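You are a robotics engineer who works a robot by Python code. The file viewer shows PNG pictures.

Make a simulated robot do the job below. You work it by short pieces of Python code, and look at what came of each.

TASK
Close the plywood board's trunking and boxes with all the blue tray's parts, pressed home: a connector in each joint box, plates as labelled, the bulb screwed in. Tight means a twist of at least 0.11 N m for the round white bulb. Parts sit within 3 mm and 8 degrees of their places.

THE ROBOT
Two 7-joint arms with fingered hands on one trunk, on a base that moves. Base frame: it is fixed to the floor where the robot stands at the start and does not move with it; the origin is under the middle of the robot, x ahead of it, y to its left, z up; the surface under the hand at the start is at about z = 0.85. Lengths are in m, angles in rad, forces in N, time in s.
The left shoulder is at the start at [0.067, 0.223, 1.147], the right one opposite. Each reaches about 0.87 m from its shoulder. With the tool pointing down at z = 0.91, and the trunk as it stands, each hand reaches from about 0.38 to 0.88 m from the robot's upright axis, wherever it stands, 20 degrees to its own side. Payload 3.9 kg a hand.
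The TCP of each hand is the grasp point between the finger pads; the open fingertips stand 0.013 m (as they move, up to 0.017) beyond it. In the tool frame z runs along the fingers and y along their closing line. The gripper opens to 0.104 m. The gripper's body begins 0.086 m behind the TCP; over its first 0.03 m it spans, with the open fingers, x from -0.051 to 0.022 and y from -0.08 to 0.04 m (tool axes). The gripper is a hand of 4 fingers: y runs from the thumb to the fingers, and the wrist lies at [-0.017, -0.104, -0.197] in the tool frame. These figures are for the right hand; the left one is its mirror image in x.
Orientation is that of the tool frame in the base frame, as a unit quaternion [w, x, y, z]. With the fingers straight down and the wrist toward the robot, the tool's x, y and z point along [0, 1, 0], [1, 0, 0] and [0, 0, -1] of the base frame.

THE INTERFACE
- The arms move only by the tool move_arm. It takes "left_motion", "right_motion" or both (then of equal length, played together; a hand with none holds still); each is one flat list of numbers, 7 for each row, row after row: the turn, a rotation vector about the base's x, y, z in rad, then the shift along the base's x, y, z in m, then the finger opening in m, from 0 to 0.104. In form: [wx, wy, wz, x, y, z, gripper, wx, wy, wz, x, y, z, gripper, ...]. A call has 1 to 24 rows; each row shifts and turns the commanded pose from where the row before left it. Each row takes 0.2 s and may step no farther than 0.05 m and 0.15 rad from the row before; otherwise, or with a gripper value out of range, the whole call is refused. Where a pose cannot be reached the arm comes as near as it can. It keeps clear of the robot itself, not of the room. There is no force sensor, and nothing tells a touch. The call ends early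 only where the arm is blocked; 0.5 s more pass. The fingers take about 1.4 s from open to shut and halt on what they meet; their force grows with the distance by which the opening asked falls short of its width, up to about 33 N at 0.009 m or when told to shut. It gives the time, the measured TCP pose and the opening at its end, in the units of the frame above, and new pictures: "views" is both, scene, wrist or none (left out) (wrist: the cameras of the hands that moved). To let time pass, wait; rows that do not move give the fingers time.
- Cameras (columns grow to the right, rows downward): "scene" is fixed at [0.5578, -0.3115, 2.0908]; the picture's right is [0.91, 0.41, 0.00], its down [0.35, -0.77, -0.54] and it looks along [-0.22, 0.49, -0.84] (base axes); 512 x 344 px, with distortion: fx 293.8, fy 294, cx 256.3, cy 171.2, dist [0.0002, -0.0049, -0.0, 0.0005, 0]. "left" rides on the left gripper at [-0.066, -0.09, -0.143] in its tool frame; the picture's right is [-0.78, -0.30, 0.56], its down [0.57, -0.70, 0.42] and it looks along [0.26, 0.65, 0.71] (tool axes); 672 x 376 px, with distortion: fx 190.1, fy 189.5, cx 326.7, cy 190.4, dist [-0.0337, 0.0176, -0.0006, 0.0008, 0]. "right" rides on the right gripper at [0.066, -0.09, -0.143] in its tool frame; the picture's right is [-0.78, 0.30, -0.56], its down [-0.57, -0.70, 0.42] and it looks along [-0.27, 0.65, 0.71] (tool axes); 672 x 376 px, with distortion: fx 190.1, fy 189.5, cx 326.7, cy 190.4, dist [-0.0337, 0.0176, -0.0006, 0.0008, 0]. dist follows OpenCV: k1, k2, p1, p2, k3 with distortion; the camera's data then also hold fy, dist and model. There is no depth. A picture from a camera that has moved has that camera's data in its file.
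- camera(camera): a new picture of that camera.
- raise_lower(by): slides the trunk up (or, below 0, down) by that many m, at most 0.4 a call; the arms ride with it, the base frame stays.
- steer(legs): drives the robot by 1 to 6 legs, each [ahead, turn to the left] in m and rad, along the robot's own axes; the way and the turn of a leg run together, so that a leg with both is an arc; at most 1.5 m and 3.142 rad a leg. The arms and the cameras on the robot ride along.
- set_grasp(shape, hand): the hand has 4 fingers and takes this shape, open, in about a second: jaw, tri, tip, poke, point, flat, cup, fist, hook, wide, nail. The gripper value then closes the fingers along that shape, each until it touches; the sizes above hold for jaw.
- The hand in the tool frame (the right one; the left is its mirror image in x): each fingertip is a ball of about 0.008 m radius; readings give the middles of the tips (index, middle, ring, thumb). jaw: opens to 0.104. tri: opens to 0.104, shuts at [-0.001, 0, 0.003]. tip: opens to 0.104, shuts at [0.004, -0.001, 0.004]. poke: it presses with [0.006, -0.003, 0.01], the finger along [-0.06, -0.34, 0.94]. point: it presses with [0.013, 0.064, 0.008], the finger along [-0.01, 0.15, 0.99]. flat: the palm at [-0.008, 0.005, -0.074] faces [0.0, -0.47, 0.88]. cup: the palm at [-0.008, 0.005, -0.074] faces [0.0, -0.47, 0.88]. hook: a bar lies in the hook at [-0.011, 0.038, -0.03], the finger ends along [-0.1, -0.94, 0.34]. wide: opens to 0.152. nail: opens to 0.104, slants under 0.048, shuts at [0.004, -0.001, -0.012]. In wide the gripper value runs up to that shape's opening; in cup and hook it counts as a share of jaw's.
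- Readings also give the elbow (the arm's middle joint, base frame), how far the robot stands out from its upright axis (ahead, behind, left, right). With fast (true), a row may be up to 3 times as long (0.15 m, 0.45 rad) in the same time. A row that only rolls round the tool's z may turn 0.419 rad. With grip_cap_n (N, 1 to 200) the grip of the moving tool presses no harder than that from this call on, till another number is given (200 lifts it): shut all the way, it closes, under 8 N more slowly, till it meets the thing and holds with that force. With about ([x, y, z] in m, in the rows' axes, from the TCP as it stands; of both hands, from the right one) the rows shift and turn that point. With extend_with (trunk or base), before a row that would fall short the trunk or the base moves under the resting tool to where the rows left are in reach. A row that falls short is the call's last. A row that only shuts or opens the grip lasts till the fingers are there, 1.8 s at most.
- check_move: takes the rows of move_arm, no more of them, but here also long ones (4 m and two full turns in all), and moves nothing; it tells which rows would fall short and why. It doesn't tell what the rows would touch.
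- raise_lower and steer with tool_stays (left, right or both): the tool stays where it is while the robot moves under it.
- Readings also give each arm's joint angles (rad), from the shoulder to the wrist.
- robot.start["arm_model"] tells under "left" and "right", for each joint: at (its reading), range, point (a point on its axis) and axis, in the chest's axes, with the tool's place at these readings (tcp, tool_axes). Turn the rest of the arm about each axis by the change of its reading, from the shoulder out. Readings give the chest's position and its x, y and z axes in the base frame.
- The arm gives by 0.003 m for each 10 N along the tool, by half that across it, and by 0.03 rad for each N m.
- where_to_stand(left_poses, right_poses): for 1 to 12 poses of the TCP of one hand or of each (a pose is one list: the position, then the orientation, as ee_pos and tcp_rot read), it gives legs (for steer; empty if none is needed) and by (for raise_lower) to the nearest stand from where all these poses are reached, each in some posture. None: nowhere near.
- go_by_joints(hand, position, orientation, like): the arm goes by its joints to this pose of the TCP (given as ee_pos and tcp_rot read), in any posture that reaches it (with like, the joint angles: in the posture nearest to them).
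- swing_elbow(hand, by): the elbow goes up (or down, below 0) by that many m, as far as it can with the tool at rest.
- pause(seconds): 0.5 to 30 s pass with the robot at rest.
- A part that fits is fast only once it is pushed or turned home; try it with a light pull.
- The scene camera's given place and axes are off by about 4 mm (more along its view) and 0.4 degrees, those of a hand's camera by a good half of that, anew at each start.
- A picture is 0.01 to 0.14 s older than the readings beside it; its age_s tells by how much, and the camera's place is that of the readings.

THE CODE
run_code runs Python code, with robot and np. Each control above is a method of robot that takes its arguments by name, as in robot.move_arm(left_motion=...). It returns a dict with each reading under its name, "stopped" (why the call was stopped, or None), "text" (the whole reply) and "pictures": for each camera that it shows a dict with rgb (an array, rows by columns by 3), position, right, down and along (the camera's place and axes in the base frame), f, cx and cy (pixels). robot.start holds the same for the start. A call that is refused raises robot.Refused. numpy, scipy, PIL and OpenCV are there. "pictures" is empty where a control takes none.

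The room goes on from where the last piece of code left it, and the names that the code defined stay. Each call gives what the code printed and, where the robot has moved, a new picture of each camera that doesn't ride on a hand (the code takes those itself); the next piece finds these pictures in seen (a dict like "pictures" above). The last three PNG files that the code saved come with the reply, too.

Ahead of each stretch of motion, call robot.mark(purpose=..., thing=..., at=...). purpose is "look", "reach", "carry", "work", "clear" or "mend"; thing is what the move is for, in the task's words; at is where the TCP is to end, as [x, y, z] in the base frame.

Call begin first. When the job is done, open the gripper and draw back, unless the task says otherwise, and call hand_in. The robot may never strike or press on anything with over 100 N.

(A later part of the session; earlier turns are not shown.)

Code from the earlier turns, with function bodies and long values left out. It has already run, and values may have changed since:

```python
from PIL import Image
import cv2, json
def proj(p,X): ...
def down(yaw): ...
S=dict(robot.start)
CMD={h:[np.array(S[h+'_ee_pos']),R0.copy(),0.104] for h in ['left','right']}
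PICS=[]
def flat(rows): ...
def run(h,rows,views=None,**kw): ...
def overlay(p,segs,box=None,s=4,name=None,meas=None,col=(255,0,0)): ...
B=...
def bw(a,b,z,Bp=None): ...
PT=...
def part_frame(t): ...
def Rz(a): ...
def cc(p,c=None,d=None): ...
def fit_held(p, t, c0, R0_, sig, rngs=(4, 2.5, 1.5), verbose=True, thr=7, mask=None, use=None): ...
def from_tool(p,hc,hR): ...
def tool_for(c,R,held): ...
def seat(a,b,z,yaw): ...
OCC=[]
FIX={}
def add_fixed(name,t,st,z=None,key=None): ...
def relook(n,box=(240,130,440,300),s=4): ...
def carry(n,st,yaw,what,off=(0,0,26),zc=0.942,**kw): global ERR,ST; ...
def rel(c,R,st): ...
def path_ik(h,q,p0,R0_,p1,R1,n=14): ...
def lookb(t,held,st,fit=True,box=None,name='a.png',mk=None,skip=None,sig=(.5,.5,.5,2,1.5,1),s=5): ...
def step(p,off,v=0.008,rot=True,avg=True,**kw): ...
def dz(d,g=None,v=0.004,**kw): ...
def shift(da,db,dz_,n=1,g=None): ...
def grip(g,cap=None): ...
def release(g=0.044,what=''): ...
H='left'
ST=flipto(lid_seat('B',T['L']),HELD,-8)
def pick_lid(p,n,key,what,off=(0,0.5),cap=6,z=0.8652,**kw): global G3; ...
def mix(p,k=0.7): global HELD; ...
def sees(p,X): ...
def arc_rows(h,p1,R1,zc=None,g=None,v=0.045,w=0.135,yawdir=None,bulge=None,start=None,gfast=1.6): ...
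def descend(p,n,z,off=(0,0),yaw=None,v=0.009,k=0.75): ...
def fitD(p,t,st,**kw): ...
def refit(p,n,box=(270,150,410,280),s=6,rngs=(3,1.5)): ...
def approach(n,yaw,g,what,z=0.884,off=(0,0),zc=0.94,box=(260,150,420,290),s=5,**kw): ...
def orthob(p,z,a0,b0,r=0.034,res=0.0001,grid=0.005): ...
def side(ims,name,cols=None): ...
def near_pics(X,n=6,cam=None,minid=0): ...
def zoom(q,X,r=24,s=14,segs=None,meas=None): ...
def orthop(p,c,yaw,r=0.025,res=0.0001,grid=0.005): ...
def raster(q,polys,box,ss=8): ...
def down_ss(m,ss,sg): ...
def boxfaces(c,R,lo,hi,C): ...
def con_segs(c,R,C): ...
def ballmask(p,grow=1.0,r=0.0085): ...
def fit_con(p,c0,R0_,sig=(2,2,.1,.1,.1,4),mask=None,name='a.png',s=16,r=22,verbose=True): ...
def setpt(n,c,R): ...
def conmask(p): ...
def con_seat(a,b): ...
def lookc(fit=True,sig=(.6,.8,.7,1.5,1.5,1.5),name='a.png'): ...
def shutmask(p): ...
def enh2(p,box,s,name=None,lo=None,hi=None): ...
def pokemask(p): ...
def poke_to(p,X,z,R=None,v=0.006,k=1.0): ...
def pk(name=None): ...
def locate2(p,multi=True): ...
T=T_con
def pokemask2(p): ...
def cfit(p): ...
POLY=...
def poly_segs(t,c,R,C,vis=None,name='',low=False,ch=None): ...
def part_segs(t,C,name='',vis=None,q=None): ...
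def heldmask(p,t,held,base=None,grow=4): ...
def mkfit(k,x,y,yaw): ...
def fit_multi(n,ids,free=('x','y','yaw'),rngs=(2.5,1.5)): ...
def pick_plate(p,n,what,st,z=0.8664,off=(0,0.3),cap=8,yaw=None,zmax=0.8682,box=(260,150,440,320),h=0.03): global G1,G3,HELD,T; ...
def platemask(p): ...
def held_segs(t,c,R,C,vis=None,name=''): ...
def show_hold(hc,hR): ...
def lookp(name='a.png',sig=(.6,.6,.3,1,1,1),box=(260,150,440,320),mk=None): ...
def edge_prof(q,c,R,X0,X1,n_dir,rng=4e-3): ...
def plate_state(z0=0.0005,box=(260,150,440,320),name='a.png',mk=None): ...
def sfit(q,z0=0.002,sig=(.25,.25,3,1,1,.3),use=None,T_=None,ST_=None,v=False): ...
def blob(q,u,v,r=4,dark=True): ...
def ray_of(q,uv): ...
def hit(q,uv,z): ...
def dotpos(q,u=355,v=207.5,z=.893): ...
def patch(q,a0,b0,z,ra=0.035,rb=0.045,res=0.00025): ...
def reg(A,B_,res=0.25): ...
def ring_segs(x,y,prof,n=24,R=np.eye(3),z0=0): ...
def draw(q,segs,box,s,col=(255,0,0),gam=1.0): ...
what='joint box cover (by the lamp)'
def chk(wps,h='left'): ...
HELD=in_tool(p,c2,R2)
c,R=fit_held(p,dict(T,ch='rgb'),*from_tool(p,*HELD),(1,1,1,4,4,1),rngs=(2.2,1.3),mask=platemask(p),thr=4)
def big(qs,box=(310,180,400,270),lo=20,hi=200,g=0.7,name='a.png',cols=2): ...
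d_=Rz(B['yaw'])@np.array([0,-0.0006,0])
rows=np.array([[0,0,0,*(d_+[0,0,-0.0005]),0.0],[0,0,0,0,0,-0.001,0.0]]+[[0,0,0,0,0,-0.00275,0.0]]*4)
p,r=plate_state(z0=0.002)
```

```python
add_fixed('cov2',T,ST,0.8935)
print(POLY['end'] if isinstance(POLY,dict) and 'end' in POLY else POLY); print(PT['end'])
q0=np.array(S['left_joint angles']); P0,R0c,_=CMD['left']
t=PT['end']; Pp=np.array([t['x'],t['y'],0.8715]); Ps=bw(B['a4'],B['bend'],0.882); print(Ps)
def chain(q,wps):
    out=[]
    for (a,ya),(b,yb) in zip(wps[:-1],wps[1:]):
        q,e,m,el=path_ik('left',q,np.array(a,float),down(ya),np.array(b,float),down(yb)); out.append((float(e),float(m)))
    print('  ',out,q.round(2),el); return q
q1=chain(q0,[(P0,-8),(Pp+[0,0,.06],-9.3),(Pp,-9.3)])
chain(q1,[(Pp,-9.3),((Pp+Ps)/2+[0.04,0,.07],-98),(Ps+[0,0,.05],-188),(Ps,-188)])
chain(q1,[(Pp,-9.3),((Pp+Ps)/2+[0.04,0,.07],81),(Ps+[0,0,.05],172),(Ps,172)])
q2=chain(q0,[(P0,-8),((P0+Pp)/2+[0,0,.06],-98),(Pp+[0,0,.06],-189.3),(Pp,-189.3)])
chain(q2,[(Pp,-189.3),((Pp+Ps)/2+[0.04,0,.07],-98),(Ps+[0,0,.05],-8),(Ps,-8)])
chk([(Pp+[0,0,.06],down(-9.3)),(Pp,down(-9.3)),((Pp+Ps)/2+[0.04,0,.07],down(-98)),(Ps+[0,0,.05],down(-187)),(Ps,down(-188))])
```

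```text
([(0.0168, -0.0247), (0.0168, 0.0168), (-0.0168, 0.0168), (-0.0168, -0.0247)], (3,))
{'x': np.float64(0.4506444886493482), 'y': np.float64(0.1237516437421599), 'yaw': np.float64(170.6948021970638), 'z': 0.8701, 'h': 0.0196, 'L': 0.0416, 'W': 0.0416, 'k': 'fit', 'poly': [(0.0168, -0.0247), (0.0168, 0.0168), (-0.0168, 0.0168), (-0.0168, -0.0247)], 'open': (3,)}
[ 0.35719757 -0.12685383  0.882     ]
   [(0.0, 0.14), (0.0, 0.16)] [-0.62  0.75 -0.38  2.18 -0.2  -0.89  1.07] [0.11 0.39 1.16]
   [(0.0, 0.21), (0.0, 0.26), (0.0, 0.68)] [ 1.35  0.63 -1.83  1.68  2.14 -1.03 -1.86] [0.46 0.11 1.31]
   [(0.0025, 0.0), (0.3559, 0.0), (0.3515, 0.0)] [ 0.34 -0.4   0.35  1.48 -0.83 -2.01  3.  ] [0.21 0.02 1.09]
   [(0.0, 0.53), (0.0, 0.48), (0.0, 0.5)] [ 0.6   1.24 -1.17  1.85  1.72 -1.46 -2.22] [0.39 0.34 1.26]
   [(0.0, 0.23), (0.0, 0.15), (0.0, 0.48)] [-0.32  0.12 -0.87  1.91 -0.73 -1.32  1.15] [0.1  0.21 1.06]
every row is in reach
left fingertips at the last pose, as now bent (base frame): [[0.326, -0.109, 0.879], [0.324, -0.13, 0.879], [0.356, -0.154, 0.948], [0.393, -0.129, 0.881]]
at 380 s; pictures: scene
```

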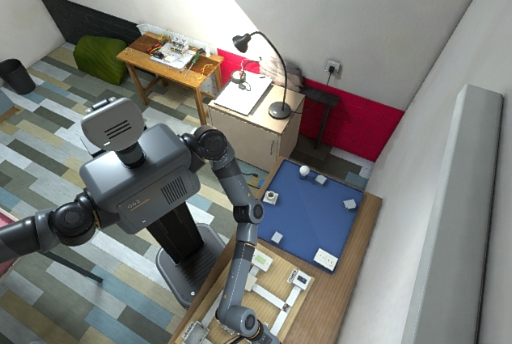

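```python
release(0.066,what)
q=lookb(T,HELD,ST,fit=False); print(sfit(q))
what='end cap'
p=approach('end',-9.3,0.046,what,z=0.898,off=(4,0),zc=0.945,box=(260,150,420,300),s=6)
```

```text
left t=380.8 pos [ 0.5707 -0.2716  0.8995] err mm [-0.6  3.6  2.3] rot err [0.03 0.18 0.07] gap 0.0655 q [ 0.66  0.17 -0.94  1.2   0.01 -1.26  1.34]
tool vs cmd [-0.1  2.7  1.6] [-0.04 -0.04  0.29] n [58, 80, 50, 63, 62, 56] d [-0.03 -0.04 -0.13  0.3  -2.66  0.64] gap 0.0655
pred [-0.19 -0.06  3.32] [-0.01 -0.05 -0.11]
(array([-0.07,  0.36,  2.15]), array([-0.14,  1.78, -0.29]))
left t=383.9 pos [0.4523 0.1267 0.8977] err mm [-0.7  1.6 -0.3] rot err [ 0.25  0.06 -0.19] gap 0.046 q [-0.56  1.11 -0.48  2.27 -0.18 -0.93  1.41]
end moved -0.2 0.1 0.1 pts 23 tool vs cmd [-1.7  2.4 -0. ] tips [[-9.5, 30.9, 3.7], [10.9, 31.0, 2.7], [0.3, -31.0, 2.9]]
at 384 s; pictures: scene, a.png
```

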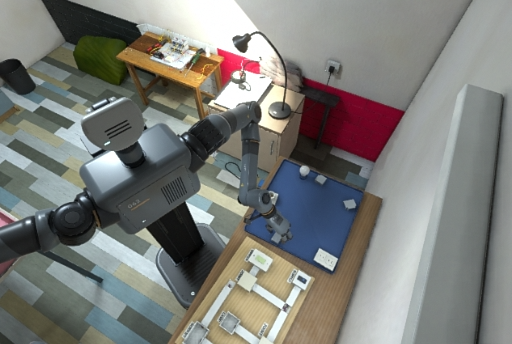

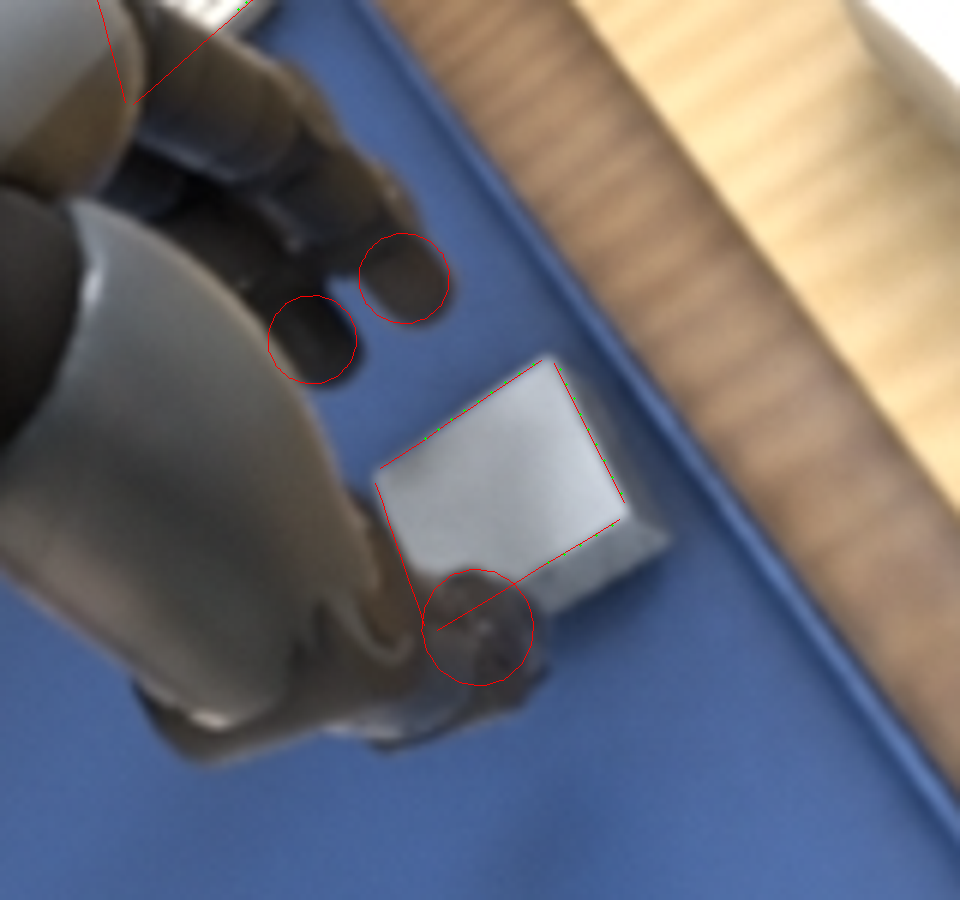

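```python
FZ=0.8806
st=seat(B['a4'],B['bend'],FZ,0)
ok=pick_plate(p,'end',what,st,z=0.8718,off=(4,0.3),zmax=0.8745,box=(270,160,420,300),h=0.035)
```

```text
left t=384.8 pos [0.4528 0.1288 0.8734] err mm [-0.2  3.4  1.4] rot err [ 0.09  0.07 -0.03] gap 0.046 q [-0.53  1.05 -0.53  2.19 -0.22 -0.89  1.41]
at [0.452  0.1279 0.8726] [-1.   2.6  0.6]
left t=386.3 pos [0.4527 0.1291 0.8734] err mm [-0.3  3.7  1.4] rot err [ 0.25  0.06 -0.03] gap 0.0297 q [-0.53  1.05 -0.53  2.19 -0.22 -0.89  1.41]
gap 0.0292 tool z 0.8729 vs cmd [-1.7  2.6  0.9] tips [[-8.0, 21.9, 4.2], [10.3, 21.7, 3.8], [-0.2, -24.3, 3.3]]
held dx [ 0.1  -0.14 -0.    0.   -0.    0.04] sd [0.17 0.19 0.05 0.1  0.1  0.4 ] {'t0': (11, -0.05), 't1': (19, 0.04), 't2': (21, -0.04)}
in tool [-4.11 -0.29  2.82] rot [-0.15  0.05  0.06] k -180
left t=388.1 pos [0.4504 0.1276 0.908 ] err mm [-2.6  2.2  1. ] rot err [ 0.25  0.06 -0.03] gap 0.0292 q [-0.58  1.13 -0.46  2.3  -0.16 -0.94  1.4 ]
held dx [-0.01  0.24  0.05 -0.08 -0.67  0.17] sd [0.32 0.21 0.52 0.58 0.73 0.38] {'t0': (11, 0.03), 'b0': (9, 0.1), 't1': (16, 0.1), 'b1': (19, -0.09), 't2': (22, 0.05)}
in tool [-4.35 -0.28  2.77] rot [-0.07  0.73  0.22] k -180
gap 0.0292 [[-8.0, 21.9, 4.2], [10.3, 21.7, 3.8], [-0.2, -24.3, 3.3]]
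at 388 s; pictures: scene, a.png, b.png
```

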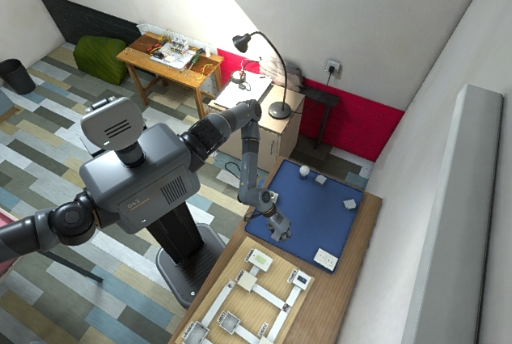

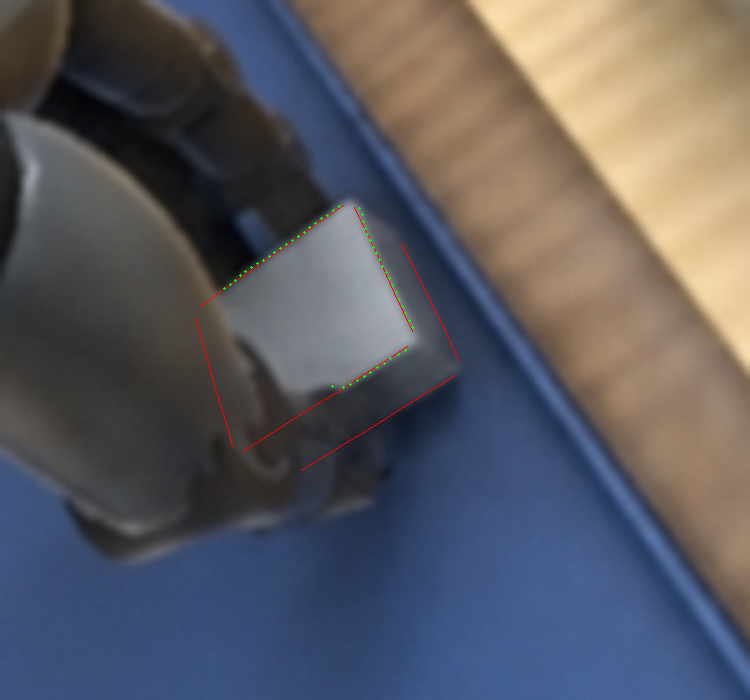

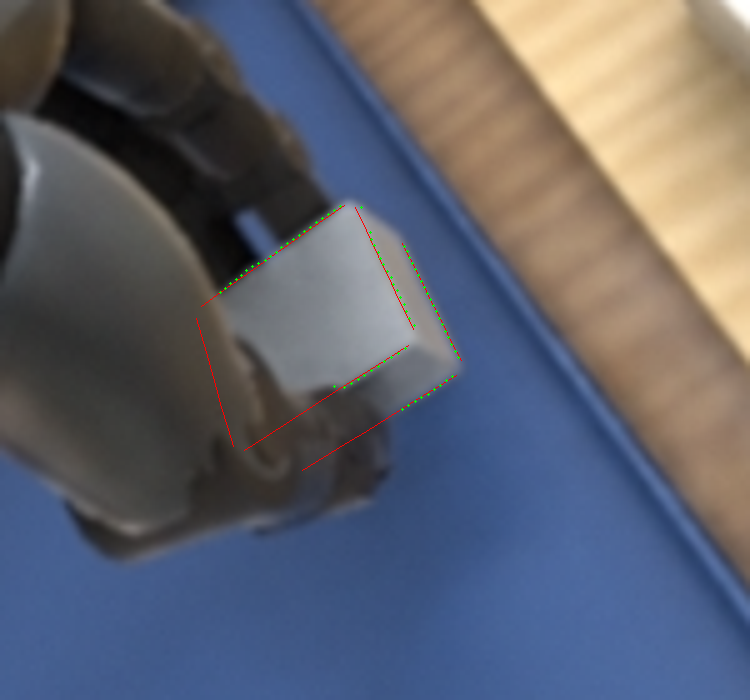

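```python
PI={q['id']:q for q in PICS}
cs=bw(B['a4'],B['bend'],.877); L=near_pics(cs,400); print([(l[0],l[1]) for l in L[:40]])
def post_pts(a,b,hw=0.0125,z=.877): return [bw(a+i*hw,b+j*hw,z) for i in (-1,1) for j in (-1,1)]
def op(q,a,b,z,r=0.03,res=0.0001,marks=(),gam=1.0):
    from PIL import ImageDraw
    n=int(2*r/res); aa,bb=np.meshgrid(r-np.arange(n)*res,r-np.arange(n)*res,indexing='ij')
    X=bw(a,b,z)[None]+(Rz(B['yaw'])@np.stack([aa.ravel(),bb.ravel(),0*aa.ravel()])).T
    uv=proj(cc(q),X).astype(np.float32); im=cv2.remap(np.asarray(q['rgb']).astype(np.uint8),uv[:,0].reshape(n,n),uv[:,1].reshape(n,n),cv2.INTER_CUBIC)
    I=Image.fromarray(((im/255.)**gam*255).astype(np.uint8)); D=ImageDraw.Draw(I)
    for (ma,mb,mr) in marks:
        x,y=(r-mb)/res,(r-ma)/res; D.rectangle([x-mr/res,y-mr/res,x+mr/res,y+mr/res],outline=(255,0,0))
    D.text((3,3),str(q['id']),fill=(255,255,0)); return I
mk=[(i*.0127,j*.0127,.0015) for i in (-1,1) for j in (-1,1)]+[(0,0,.0168)]
ids=[l[1] for l in L[:40]]; sel=[ids[0],ids[3],ids[8],ids[14],ids[20],ids[30]]
side([op(PI[i],B['a4'],B['bend'],.877,r=0.025,marks=mk) for i in sel],'a.png',3)
```

```text
[(0.152, 133), (0.154, 134), (0.157, 132), (0.158, 201), (0.159, 200), (0.16, 199), (0.161, 202), (0.164, 131), (0.166, 130), (0.166, 211), (0.166, 217), (0.167, 216), (0.167, 218), (0.168, 212), (0.168, 219), (0.169, 215), (0.17, 198), (0.17, 210), (0.171, 194), (0.172, 195), (0.173, 196), (0.173, 213), (0.173, 214), (0.175, 129), (0.175, 209), (0.176, 128), (0.178, 127), (0.179, 193), (0.179, 203), (0.181, 208), (0.19, 197), (0.214, 30), (0.217, 26), (0.217, 27), (0.217, 28), (0.217, 29), (0.217, 31), (0.218, 25), (0.219, 24), (0.22, 32)]
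at 388 s; pictures: a.png
```

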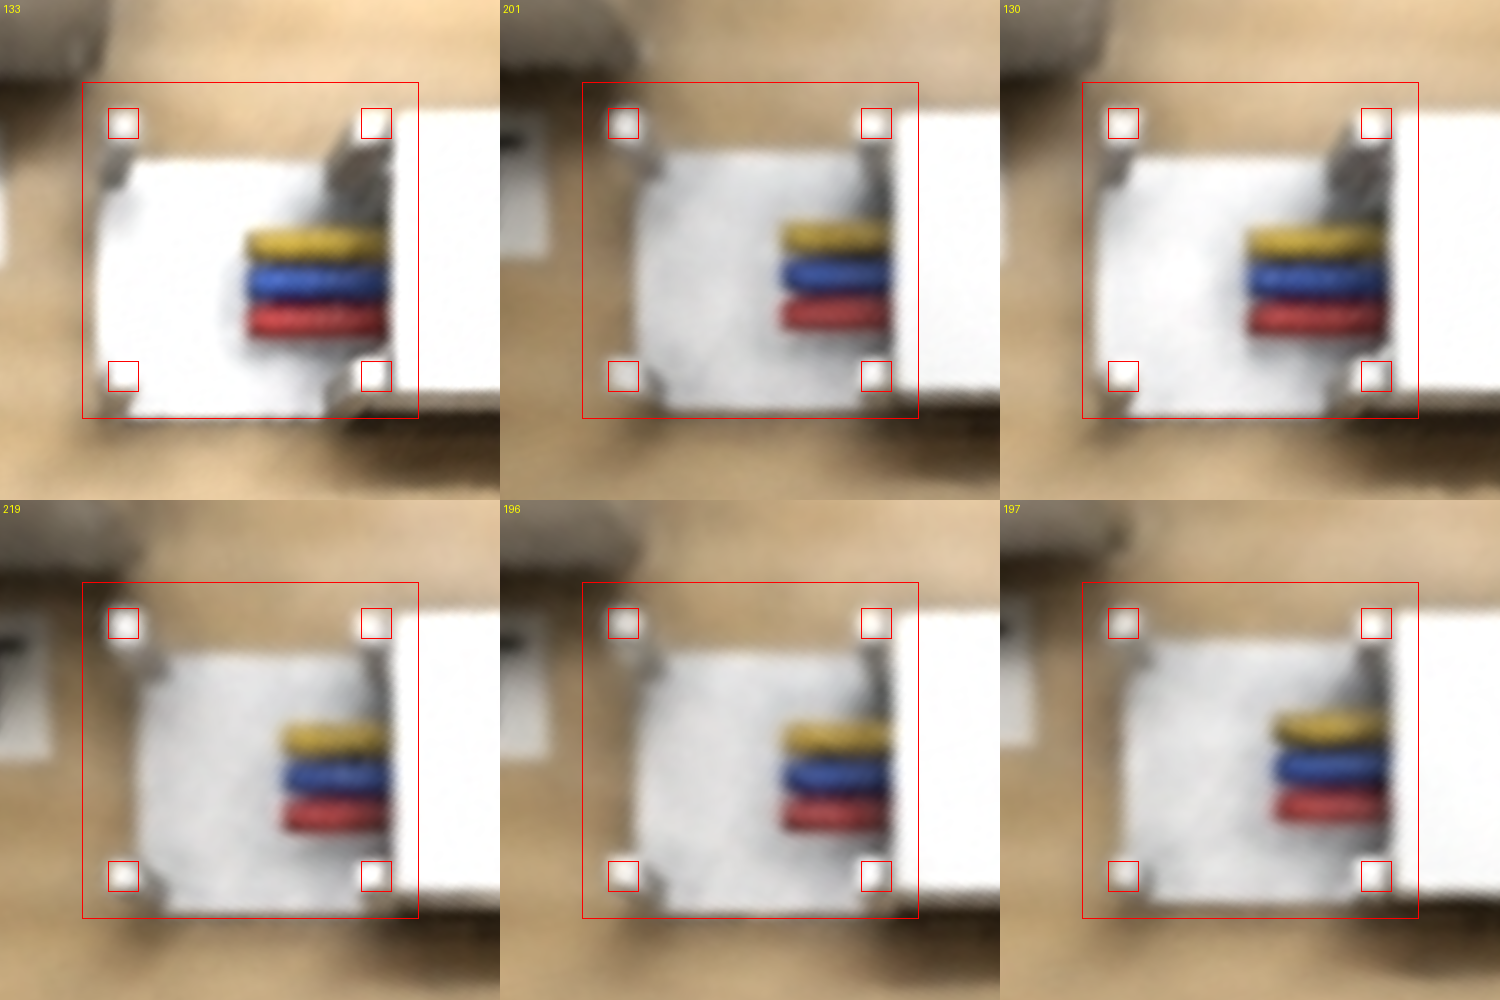

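```python
tp_,tR_=tool_for(st[0]+[0,0,.024],st[1],HELD); rows=arc_rows('left',tp_,tR_,0.945,yawdir=-1,bulge=[0.03,0]); print(len(rows))
print(np.c_[CMD['left'][0]+np.cumsum(rows[:,3:6],0),np.degrees(np.cumsum(rows[:,2]))].round(3)[-8:])
print(robot.check_move(left_motion=flat(rows[:24]))['text'][:300])
```

```text
27
[[ 3.99000e-01 -7.30000e-02  9.45000e-01 -1.38354e+02]
 [ 3.92000e-01 -8.30000e-02  9.45000e-01 -1.45630e+02]
 [ 3.85000e-01 -9.40000e-02  9.45000e-01 -1.52905e+02]
 [ 3.78000e-01 -1.04000e-01  9.45000e-01 -1.60180e+02]
 [ 3.70000e-01 -1.15000e-01  9.45000e-01 -1.67455e+02]
 [ 3.61000e-01 -1.25000e-01  9.44000e-01 -1.74730e+02]
 [ 3.56000e-01 -1.31000e-01  9.22000e-01 -1.78869e+02]
 [ 3.56000e-01 -1.31000e-01  9.07000e-01 -1.78870e+02]]
every row is in reach
left fingertips at the last pose, as now bent (base frame): [[0.346, -0.103, 0.942], [0.347, -0.123, 0.942], [0.375, -0.141, 1.011], [0.393, -0.11, 0.943]]
at 388 s; pictures: scene
```

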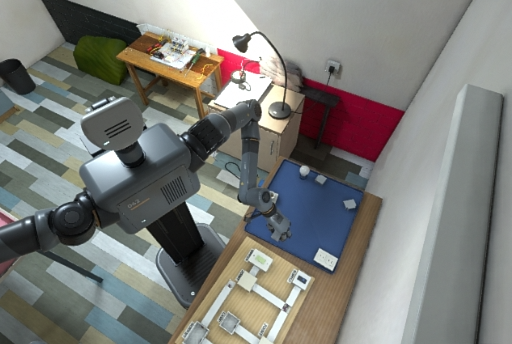

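```python
carry('end',st,None,what,off=(1.6,-2.4,24),zc=0.945,yawdir=-1,bulge=[0.03,0])
p=lookp(box=(270,160,420,300),sig=(.6,.6,.4,1.5,1.5,1))
```

```text
left t=394.5 pos [ 0.3565 -0.13    0.9086] err mm [-1.1  3.7  0.7] rot err [-0.32 -0.22  0.06] gap 0.0292 q [ 0.94  0.68 -1.32  1.76  1.75 -1.4  -1.68]
tool vs cmd [-1.3  3.2  1.1] [-0.3   0.03  0.29] n [77, 26, 37, 85, 24, 64, 45] d [-0.06 -0.03 -0.06 -0.84  1.03 -0.69] gap 0.0292
pred [-0.15  0.61 25.57] [-0.3  -0.02  0.29]
held dx [ 0.18 -0.8  -0.02 -0.62 -0.49  0.56] sd [0.25 0.19 0.35 0.7  0.71 0.57] {'t0': (10, 0.1), 'b0': (7, -0.04), 't1': (12, 0.05), 'b1': (5, -0.28), 't2': (20, -0.09)}
seen [ 0.03 -0.19 25.56] [-0.92 -0.51  0.86]
at 394 s; pictures: scene, a.png
```

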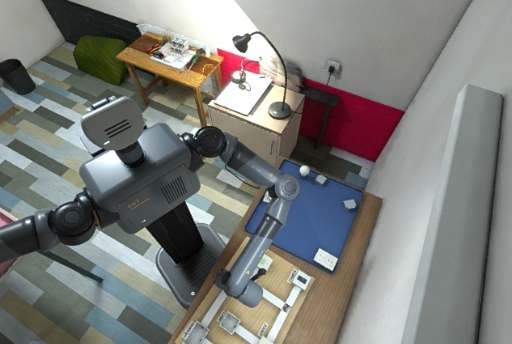

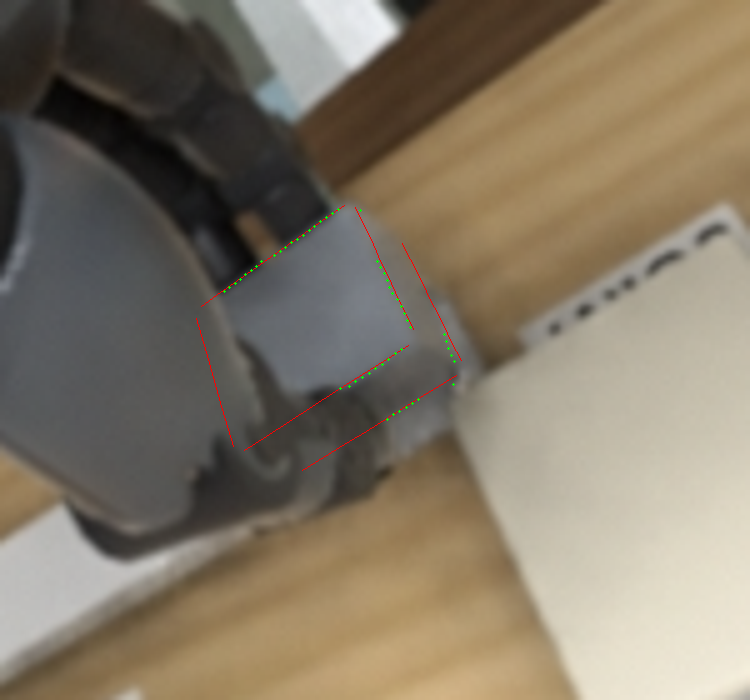

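```python
mix(p,0.4)
step(p,(0,0.9,17.8),avg=False)
p=lookp(box=(270,160,420,300),sig=(.6,.6,.4,1.5,1.5,1))
```

```text
left t=395.0 pos [ 0.3557 -0.1301  0.9013] err mm [-2.   3.   1.2] rot err [-0.3   0.01  0.09] gap 0.0292 q [ 0.94  0.67 -1.33  1.73  1.75 -1.4  -1.7 ]
tool vs cmd [-1.7  3.6  0.9] [-0.3   0.06  0.25] n [57, 26, 33, 90, 27, 56, 47] d [-0.07 -0.06 -0.13 -0.88  0.36 -0.7 ] gap 0.0292
pred [-0.44  1.18 17.59] [-0.    0.03 -0.04]
held dx [ 0.16  0.1  -0.13  1.75  0.35 -0.14] sd [0.25 0.17 0.35 0.61 0.68 0.41] {'t0': (11, 0.05), 'b0': (12, -0.22), 't1': (19, -0.17), 'b1': (11, 0.22), 't2': (21, -0.08)}
seen [-0.28  1.28 17.46] [ 1.74  0.39 -0.18]
at 395 s; pictures: scene, a.png
```

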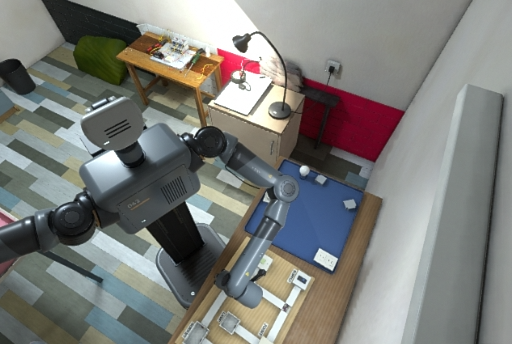

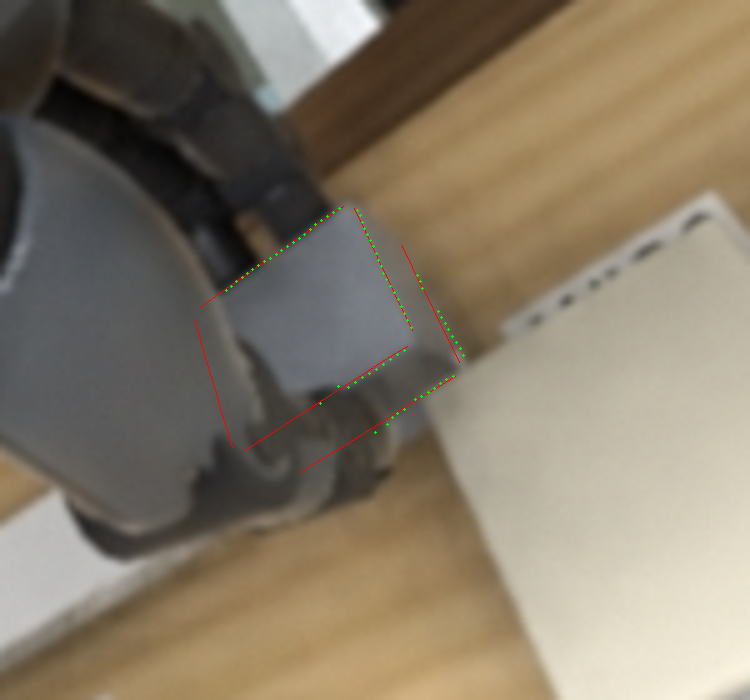

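```python
shift(0.3,0,-6,n=4)
p=lookp(box=(270,160,420,300),sig=(.6,.6,.6,2,2,1))
```

```text
left t=396.0 pos [ 0.3567 -0.1296  0.8946] err mm [-1.3  3.6  0.5] rot err [-0.3   0.01  0.18] gap 0.0292 q [ 0.95  0.66 -1.36  1.72  1.76 -1.39 -1.71]
tool vs cmd [-1.4  3.4  0.7] [-0.36 -0.05  0.29] n [51, 27, 30, 91, 28, 51, 42] d [-0.05 -0.05 -0.16 -0.52 -0.91  0.71] gap 0.0292
pred [ 0.21  1.03 11.41] [-0.05 -0.08 -0.  ]
held dx [ 0.16 -0.07 -0.02  1.16 -0.44 -0.78] sd [0.34 0.2  0.49 0.64 0.77 0.45] {'t0': (10, 0.09), 't1': (19, 0.04), 'b1': (8, -0.09), 't2': (21, 0.04)}
seen [ 0.37  0.96 11.39] [ 1.11 -0.52 -0.79]
at 396 s; pictures: scene, a.png
```

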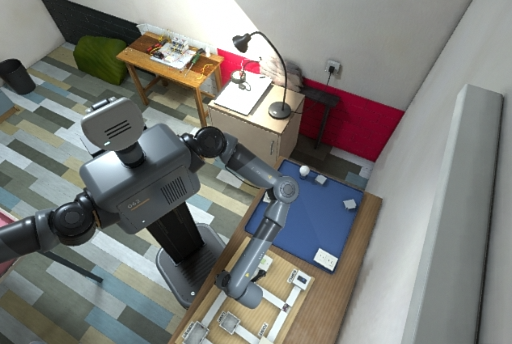

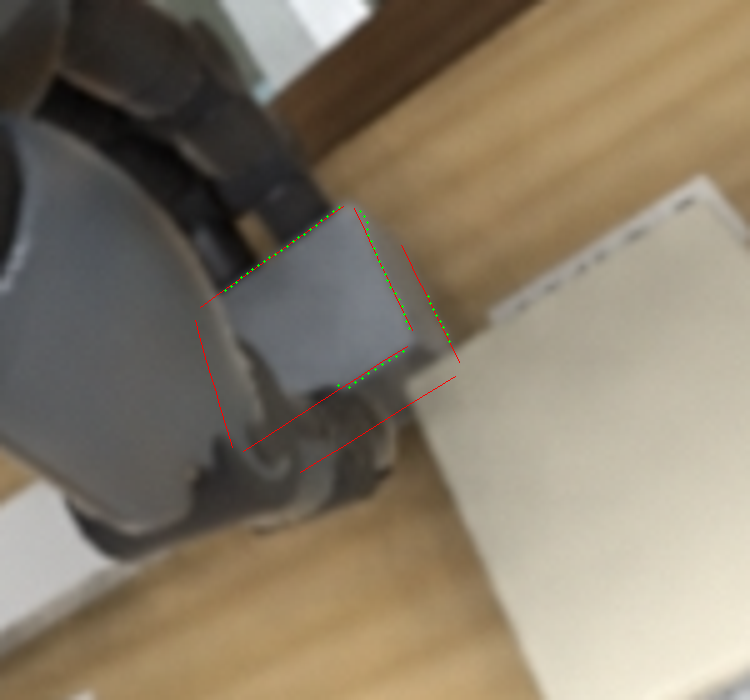

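```python
def fixmask(p,names,grow=2):
    m=np.zeros(np.asarray(p['rgb']).shape[:2],np.uint8)
    for n in names:
        t=FIX[n]; c,R=part_frame(t); P=[c+R@np.array([i*t['L']/2,j*t['W']/2,k]) for i in(-1,1) for j in(-1,1) for k in (0,-0.007)]
        uv=proj(cc(p),np.array(P)); cv2.fillConvexPoly(m,cv2.convexHull(np.round(uv).astype(np.int32)),1)
    return cv2.dilate(m,np.ones((2*grow+1,2*grow+1),np.uint8))>0
mk_end=lambda p: platemask(p)|fixmask(p,['cov1'])
def fstate(mk,box=(270,160,420,300),z0=0.001,sig=(.25,.4,3,1,1,.4),use=('t0','t1','t2','t3','t4','t5','t6','t7')):
    p=lookb(T,HELD,ST,fit=False); c,R=fit_held(p,dict(T,ch='rgb'),ST[0]+[0,0,z0],ST[1],sig,rngs=(2.4,1.3),mask=mk(p),thr=4,verbose=True,use=use)
    print('seatfit',*rel(c,R,ST),np.round(p['tips'][[0,1,3]]*1e3,1).tolist()); overlay(cc(p),held_segs(T,*ST,cc(p)['position'])[0],box,5,'a.png',p['hmeas']); return p
shift(-0.1,-0.9,-10,n=5)
p=fstate(mk_end,z0=0.002)
```

```text
left t=397.5 pos [ 0.3556 -0.1312  0.8849] err mm [-2.2  2.9  0.8] rot err [-0.3   0.01  0.09] gap 0.0292 q [ 0.94  0.65 -1.36  1.7   1.74 -1.38 -1.72]
tool vs cmd [-2.1  3.3  0.6] [-0.35 -0.08  0.28] n [42, 26, 30, 92, 29, 46, 36] d [-0.05 -0.09 -0.05 -0.32  0.36 -0.02] gap 0.0292
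pred [-0.63 -0.06  1.3 ] [-0.04 -0.11 -0.01]
held dx [-0.01 -0.02 -0.1   0.16 -0.68 -0.15] sd [0.24 0.21 0.43 0.67 0.68 0.32] {'t0': (4, -0.1), 't1': (19, -0.04), 't2': (20, -0.06)}
seatfit [-0.01 -0.02  1.9 ] [ 0.16 -0.68 -0.15] [[-8.0, 21.9, 4.2], [10.3, 21.7, 3.8], [-0.2, -24.3, 3.3]]
at 397 s; pictures: scene, a.png
```

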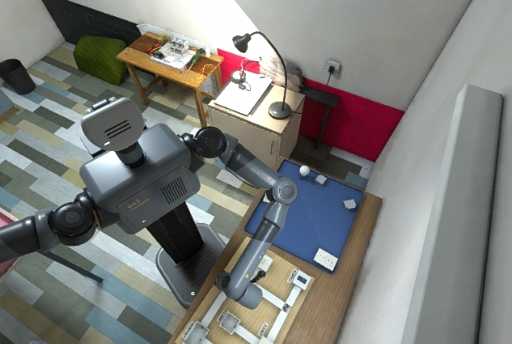

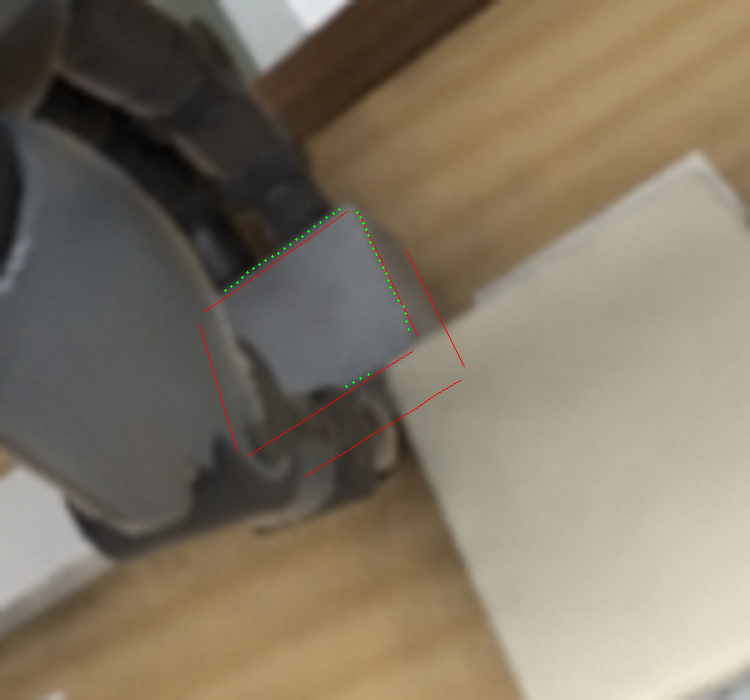

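```python
robot.mark(purpose='work',thing=what,at=[float(x) for x in tool_for(*ST,HELD)[0]])
d_=Rz(B['yaw'])@np.array([0.0004,0,0])
run(H,np.array([[0,0,0,*(d_+[0,0,-0.0007]),0.0],[0,0,0,0,0,-0.0013,0.0]]+[[0,0,0,0,0,-0.0026,0.0]]*4),grip_cap_n=22)
p=fstate(mk_end,z0=0.0)
```

```text
left t=398.9 pos [ 0.3565 -0.1311  0.8802] err mm [-1.7  3.   8.5] rot err [-0.31 -0.16  0.02] gap 0.027 q [ 0.94  0.64 -1.37  1.67  1.74 -1.38 -1.74]
tool vs cmd [-1.8  3.8  9.4] [-0.42 -0.11  0.2 ] n [39, 25, 26, 98, 28, 45, 34] d [-0.07 -0.07 -0.1   0.26  0.47 -1.13] gap 0.027
pred [ 0.07  0.53 -2.29] [-0.11 -0.16 -0.1 ]
held dx [-0.06  0.34 -0.94 -0.57 -1.   -0.49] sd [0.24 0.21 0.43 0.66 0.69 0.32] {'t0': (3, -0.1), 't1': (18, 0.08), 't2': (21, -0.04)}
seatfit [-0.06  0.34 -0.94] [-0.57 -1.   -0.49] [[-8.5, 21.2, 4.5], [11.1, 22.0, 3.2], [0.5, -23.4, 1.3]]
at 399 s; pictures: scene, a.png
```

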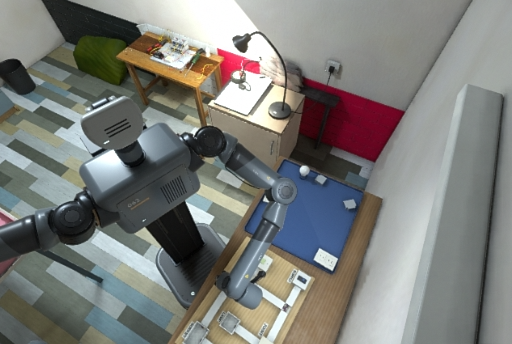

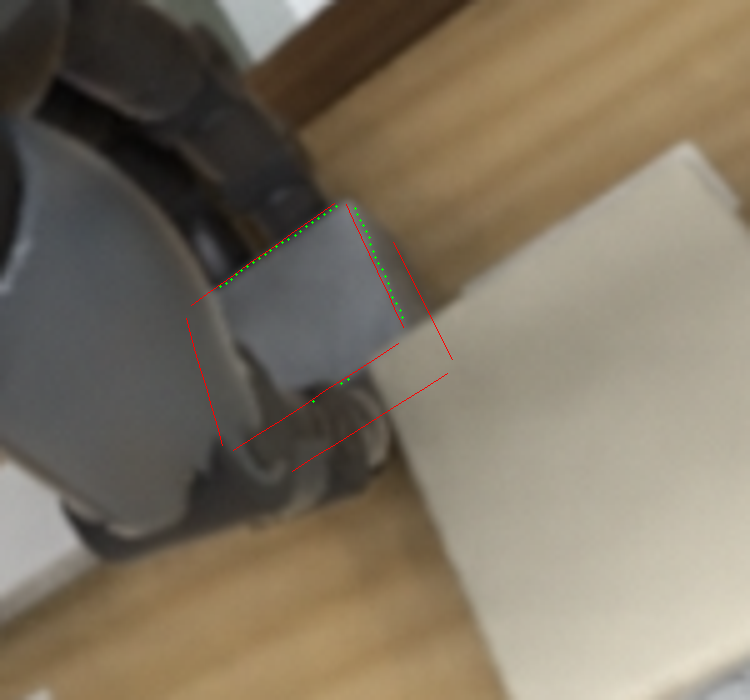

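```python
dz(12.3,v=0.004)
p=fstate(mk_end,z0=0.0)
```

```text
left t=399.9 pos [ 0.3568 -0.1305  0.8844] err mm [-1.4  3.6  0.4] rot err [-0.06 -0.09 -0.07] gap 0.0251 q [ 0.94  0.64 -1.36  1.69  1.74 -1.38 -1.73]
tool vs cmd [-1.5  3.9 -1.1] [-0.25  0.1   0.22] n [39, 26, 30, 98, 29, 44, 34] d [-0.09 -0.07 -0.15 -0.19  0.27 -0.52] gap 0.0251
pred [ 0.3   0.68 -0.45] [ 0.04  0.08 -0.07]
held dx [-0.1   0.33 -0.75 -0.22 -1.66 -0.41] sd [0.24 0.21 0.43 0.67 0.69 0.34] {'t0': (4, -0.29), 't1': (17, 0.06), 't2': (21, -0.05)}
seatfit [-0.1   0.33 -0.75] [-0.22 -1.66 -0.41] [[-8.2, 21.3, 3.9], [10.3, 22.2, 4.1], [0.5, -23.4, 1.3]]
at 400 s; pictures: scene, a.png
```

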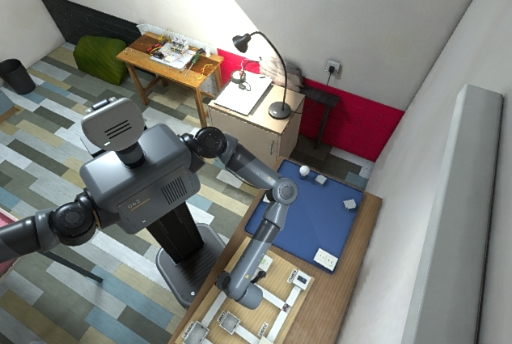

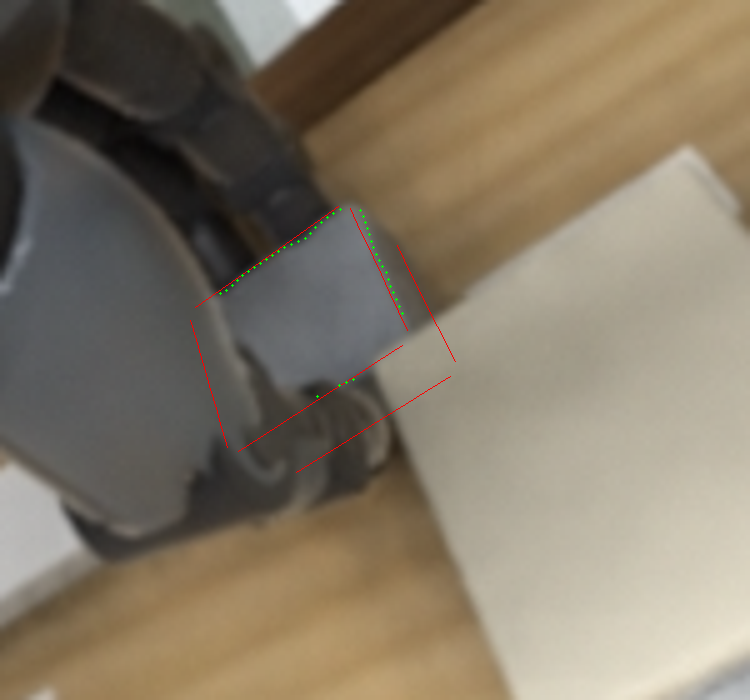

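```python
dz(0.9,v=0.004)
p=fstate(mk_end,z0=0.0)
```

```text
left t=400.5 pos [ 0.3585 -0.1303  0.8876] err mm [0.3 3.8 2.7] rot err [-0.15 -0.17  0.09] gap 0.025 q [ 0.94  0.65 -1.36  1.7   1.74 -1.38 -1.72]
tool vs cmd [-1.5  3.4  1.7] [-0.4  -0.05  0.37] n [44, 31, 32, 95, 29, 44, 46] d [-0.04 -0.05 -0.01  0.01  0.43 -0.47] gap 0.025
pred [0.33 0.16 3.2 ] [-0.09 -0.09  0.08]
held dx [-0.   -0.27  2.98  0.1  -1.43 -0.59] sd [0.24 0.21 0.43 0.67 0.67 0.33] {'t0': (5, -0.0), 't1': (19, -0.09), 't2': (21, 0.04)}
seatfit [-0.   -0.27  2.98] [ 0.1  -1.43 -0.59] [[-8.2, 21.3, 3.9], [10.3, 22.2, 4.1], [0.5, -23.4, 1.3]]
at 401 s; pictures: scene, a.png
```

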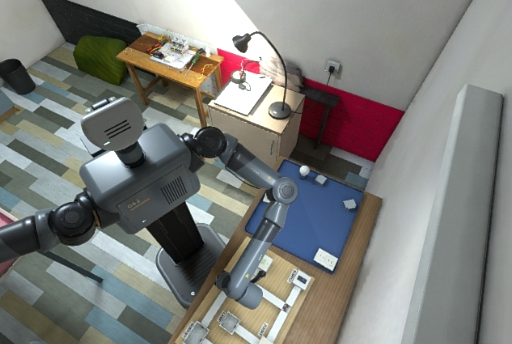

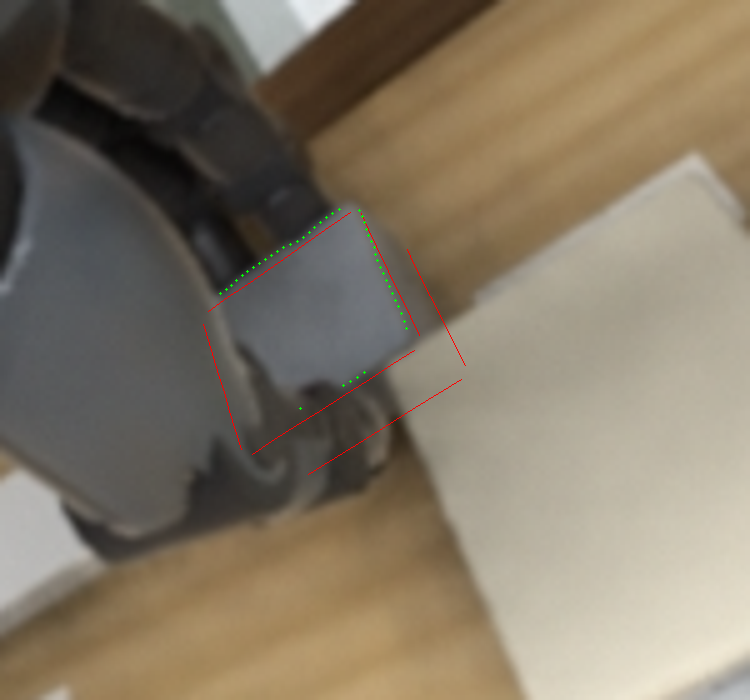

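```python
robot.mark(purpose='mend',thing=what,at=[float(x) for x in tool_for(*ST,HELD)[0]])
dz(-13.8,v=0.003)
p=fstate(mk_end,z0=0.0)
robot.mark(purpose='clear',thing=what,at=[float(x) for x in CMD[H][0]+[0,0,0.04]])
dz(9.5,v=0.005)
grip(0.042)
p=fstate(mk_end,z0=0.0)
```

```text
left t=401.7 pos [ 0.357  -0.1302  0.8799] err mm [-1.2  3.9  8.8] rot err [-0.47 -0.14  0.09] gap 0.0258 q [ 0.93  0.64 -1.36  1.68  1.74 -1.38 -1.74]
tool vs cmd [-1.6  3.8 10.1] [-0.51 -0.12  0.25] n [39, 24, 28, 98, 28, 43, 35] d [-0.04 -0.11 -0.04 -0.25 -0.78  0.4 ] gap 0.0258
pred [ 0.24  0.47 -2.18] [-0.19 -0.17 -0.04]
held dx [-0.06  0.34 -0.96 -0.67 -1.04 -0.51] sd [0.24 0.21 0.43 0.66 0.7  0.33] {'t0': (3, -0.07), 't1': (18, 0.09), 't2': (21, -0.02)}
seatfit [-0.06  0.34 -0.96] [-0.67 -1.04 -0.51] [[-7.6, 21.2, 4.1], [10.3, 22.2, 4.1], [0.5, -23.4, 1.3]]
left t=402.5 pos [ 0.3567 -0.13    0.8827] err mm [-1.5  4.1  2.1] rot err [-0.22 -0.08 -0.07] gap 0.0254 q [ 0.93  0.64 -1.36  1.69  1.74 -1.38 -1.73]
left t=403.9 pos [ 0.3574 -0.1307  0.8811] err mm [-0.8  3.4  0.5] rot err [-0.22 -0.08  0.09] gap 0.042 q [ 0.93  0.64 -1.36  1.69  1.74 -1.38 -1.73]
tool vs cmd [-2.   3.7  0.6] [-0.35  0.02  0.28] n [39, 25, 28, 98, 29, 43, 34] d [-0.05 -0.03 -0.07 -0.08 -0.45 -1.08] gap 0.042
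pred [-0.19  0.4  -2.17] [-0.05 -0.02 -0.02]
held dx [-0.02  0.21 -0.66 -0.76 -0.47 -0.52] sd [0.24 0.21 0.42 0.68 0.66 0.32] {'t0': (7, 0.06), 't1': (18, 0.07), 't2': (20, 0.04)}
seatfit [-0.02  0.21 -0.66] [-0.76 -0.47 -0.52] [[-8.7, 29.0, 4.6], [11.2, 28.9, 4.0], [0.4, -30.0, 3.0]]
at 404 s; pictures: scene, a.png
```

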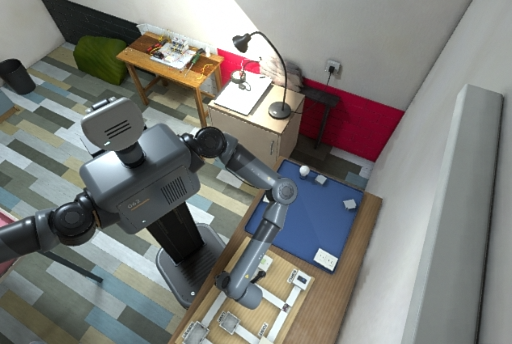

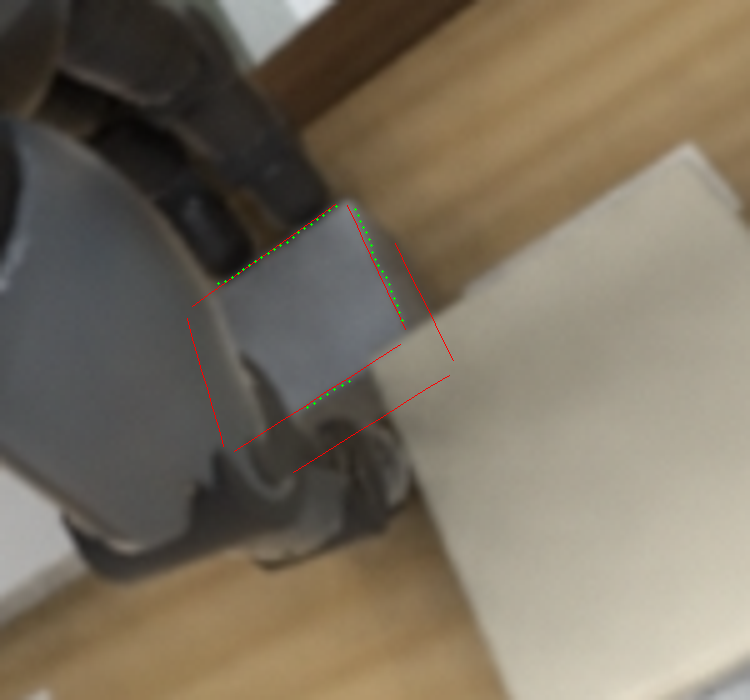

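```python
FZ=0.8799
def add_fit(name,t,st,z):
    d=dict(t); d.update(x=st[0][0],y=st[0][1],z=z,yaw=np.degrees(np.arctan2(st[1][1,0],st[1][0,0])),ch='rgb'); FIX[name]=d
    P=np.array(t['poly']); lo,hi=P.min(0),P.max(0); c=np.array([st[0][0],st[0][1],z])+st[1]@np.r_[(lo+hi)/2,-t['h']/2]
    OCC.append((c,st[1],np.r_[(hi-lo)/2-.001,t['h']/2-.0005]))
add_fit('end',T,ST,FZ)
print(PT['holder'])
what='lamp holder plate'
t=PT['holder']; R=down(-84.2); tgt=np.array([t['x']+.0017,t['y']-.0026,0.895])
rows=arc_rows('left',tgt,R,0.945,0.068,yawdir=1,bulge=[0.03,0]); print(len(rows)); print(np.c_[CMD['left'][0]+np.cumsum(rows[:,3:6],0),np.degrees(np.cumsum(rows[:,2])),rows[:,6]].round(3)[[0,1,2,3,-4,-3,-2,-1]])
```

```text
{'x': np.float64(0.3501437513079168), 'y': np.float64(0.2980079032767888), 'yaw': np.float64(5.832516719287217), 'L': np.float64(0.057695749275939914), 'W': np.float64(0.057695749275939914), 'z': np.float64(0.8643575619863613), 'h': 0.003, 'k': 'plate', 'dn': 0.0075}
18
[[ 3.58000e-01 -1.34000e-01  9.03000e-01  0.00000e+00  4.20000e-02]
 [ 3.62000e-01 -1.19000e-01  9.39000e-01  3.57400e+00  4.30000e-02]
 [ 3.69000e-01 -9.00000e-02  9.45000e-01  1.06600e+01  4.60000e-02]
 [ 3.74000e-01 -6.10000e-02  9.45000e-01  1.77460e+01  4.90000e-02]
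 [ 3.62000e-01  2.59000e-01  9.45000e-01  9.56920e+01  6.80000e-02]
 [ 3.54000e-01  2.88000e-01  9.39000e-01  1.02761e+02  6.80000e-02]
 [ 3.52000e-01  2.95000e-01  9.09000e-01  1.04487e+02  6.80000e-02]
 [ 3.52000e-01  2.95000e-01  8.95000e-01  1.04487e+02  6.80000e-02]]
at 404 s; pictures: none, as the robot has not moved
```

```python
def approach2(n,yaw,g,what,z,up=0.014,off=(0,0),zc=0.945,box=(240,130,440,320),s=5,h='left',**kw):
    t=PT[n]; R=down(yaw); p=np.array([t['x'],t['y'],z])+R@np.array([off[0],off[1],0])*1e-3
    robot.mark(purpose='reach',thing=what,at=[float(p[0]),float(p[1]),0.867])
    P0,R0_,g0=CMD[h]; rows=arc_rows(h,p+[0.0017,-0.0026,0],R,zc,g,start=(P0+[0,0,up],R0_,g0),**kw)
    rows=np.vstack([[0,0,0,0,0,up,g0],rows]); tx=robot.check_move(**{h+'_motion':flat(rows[:24])})['text']
    if not tx.startswith('every row is in reach'): print(tx); raise RuntimeError('reach')
    run(h,rows); return relook(n,box,s)
p=approach2('holder',-84.2,0.068,what,0.895,yawdir=1,bulge=[0.03,0])
```

```text
left t=408.4 pos [0.3526 0.2998 0.8979] err mm [0.8 4.4 2.9] rot err [0.34 0.02 0.16] gap 0.071 q [ 1.41  2.1  -2.54  2.02  2.88 -0.49 -2.24]
holder moved -0.7 0.3 0.4 pts 32 tool vs cmd [-0.7  4.   2.8] tips [[-10.8, 42.0, 3.5], [10.1, 41.7, 3.5], [0.6, -43.0, 3.0]]
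at 408 s; pictures: scene, a.png
```

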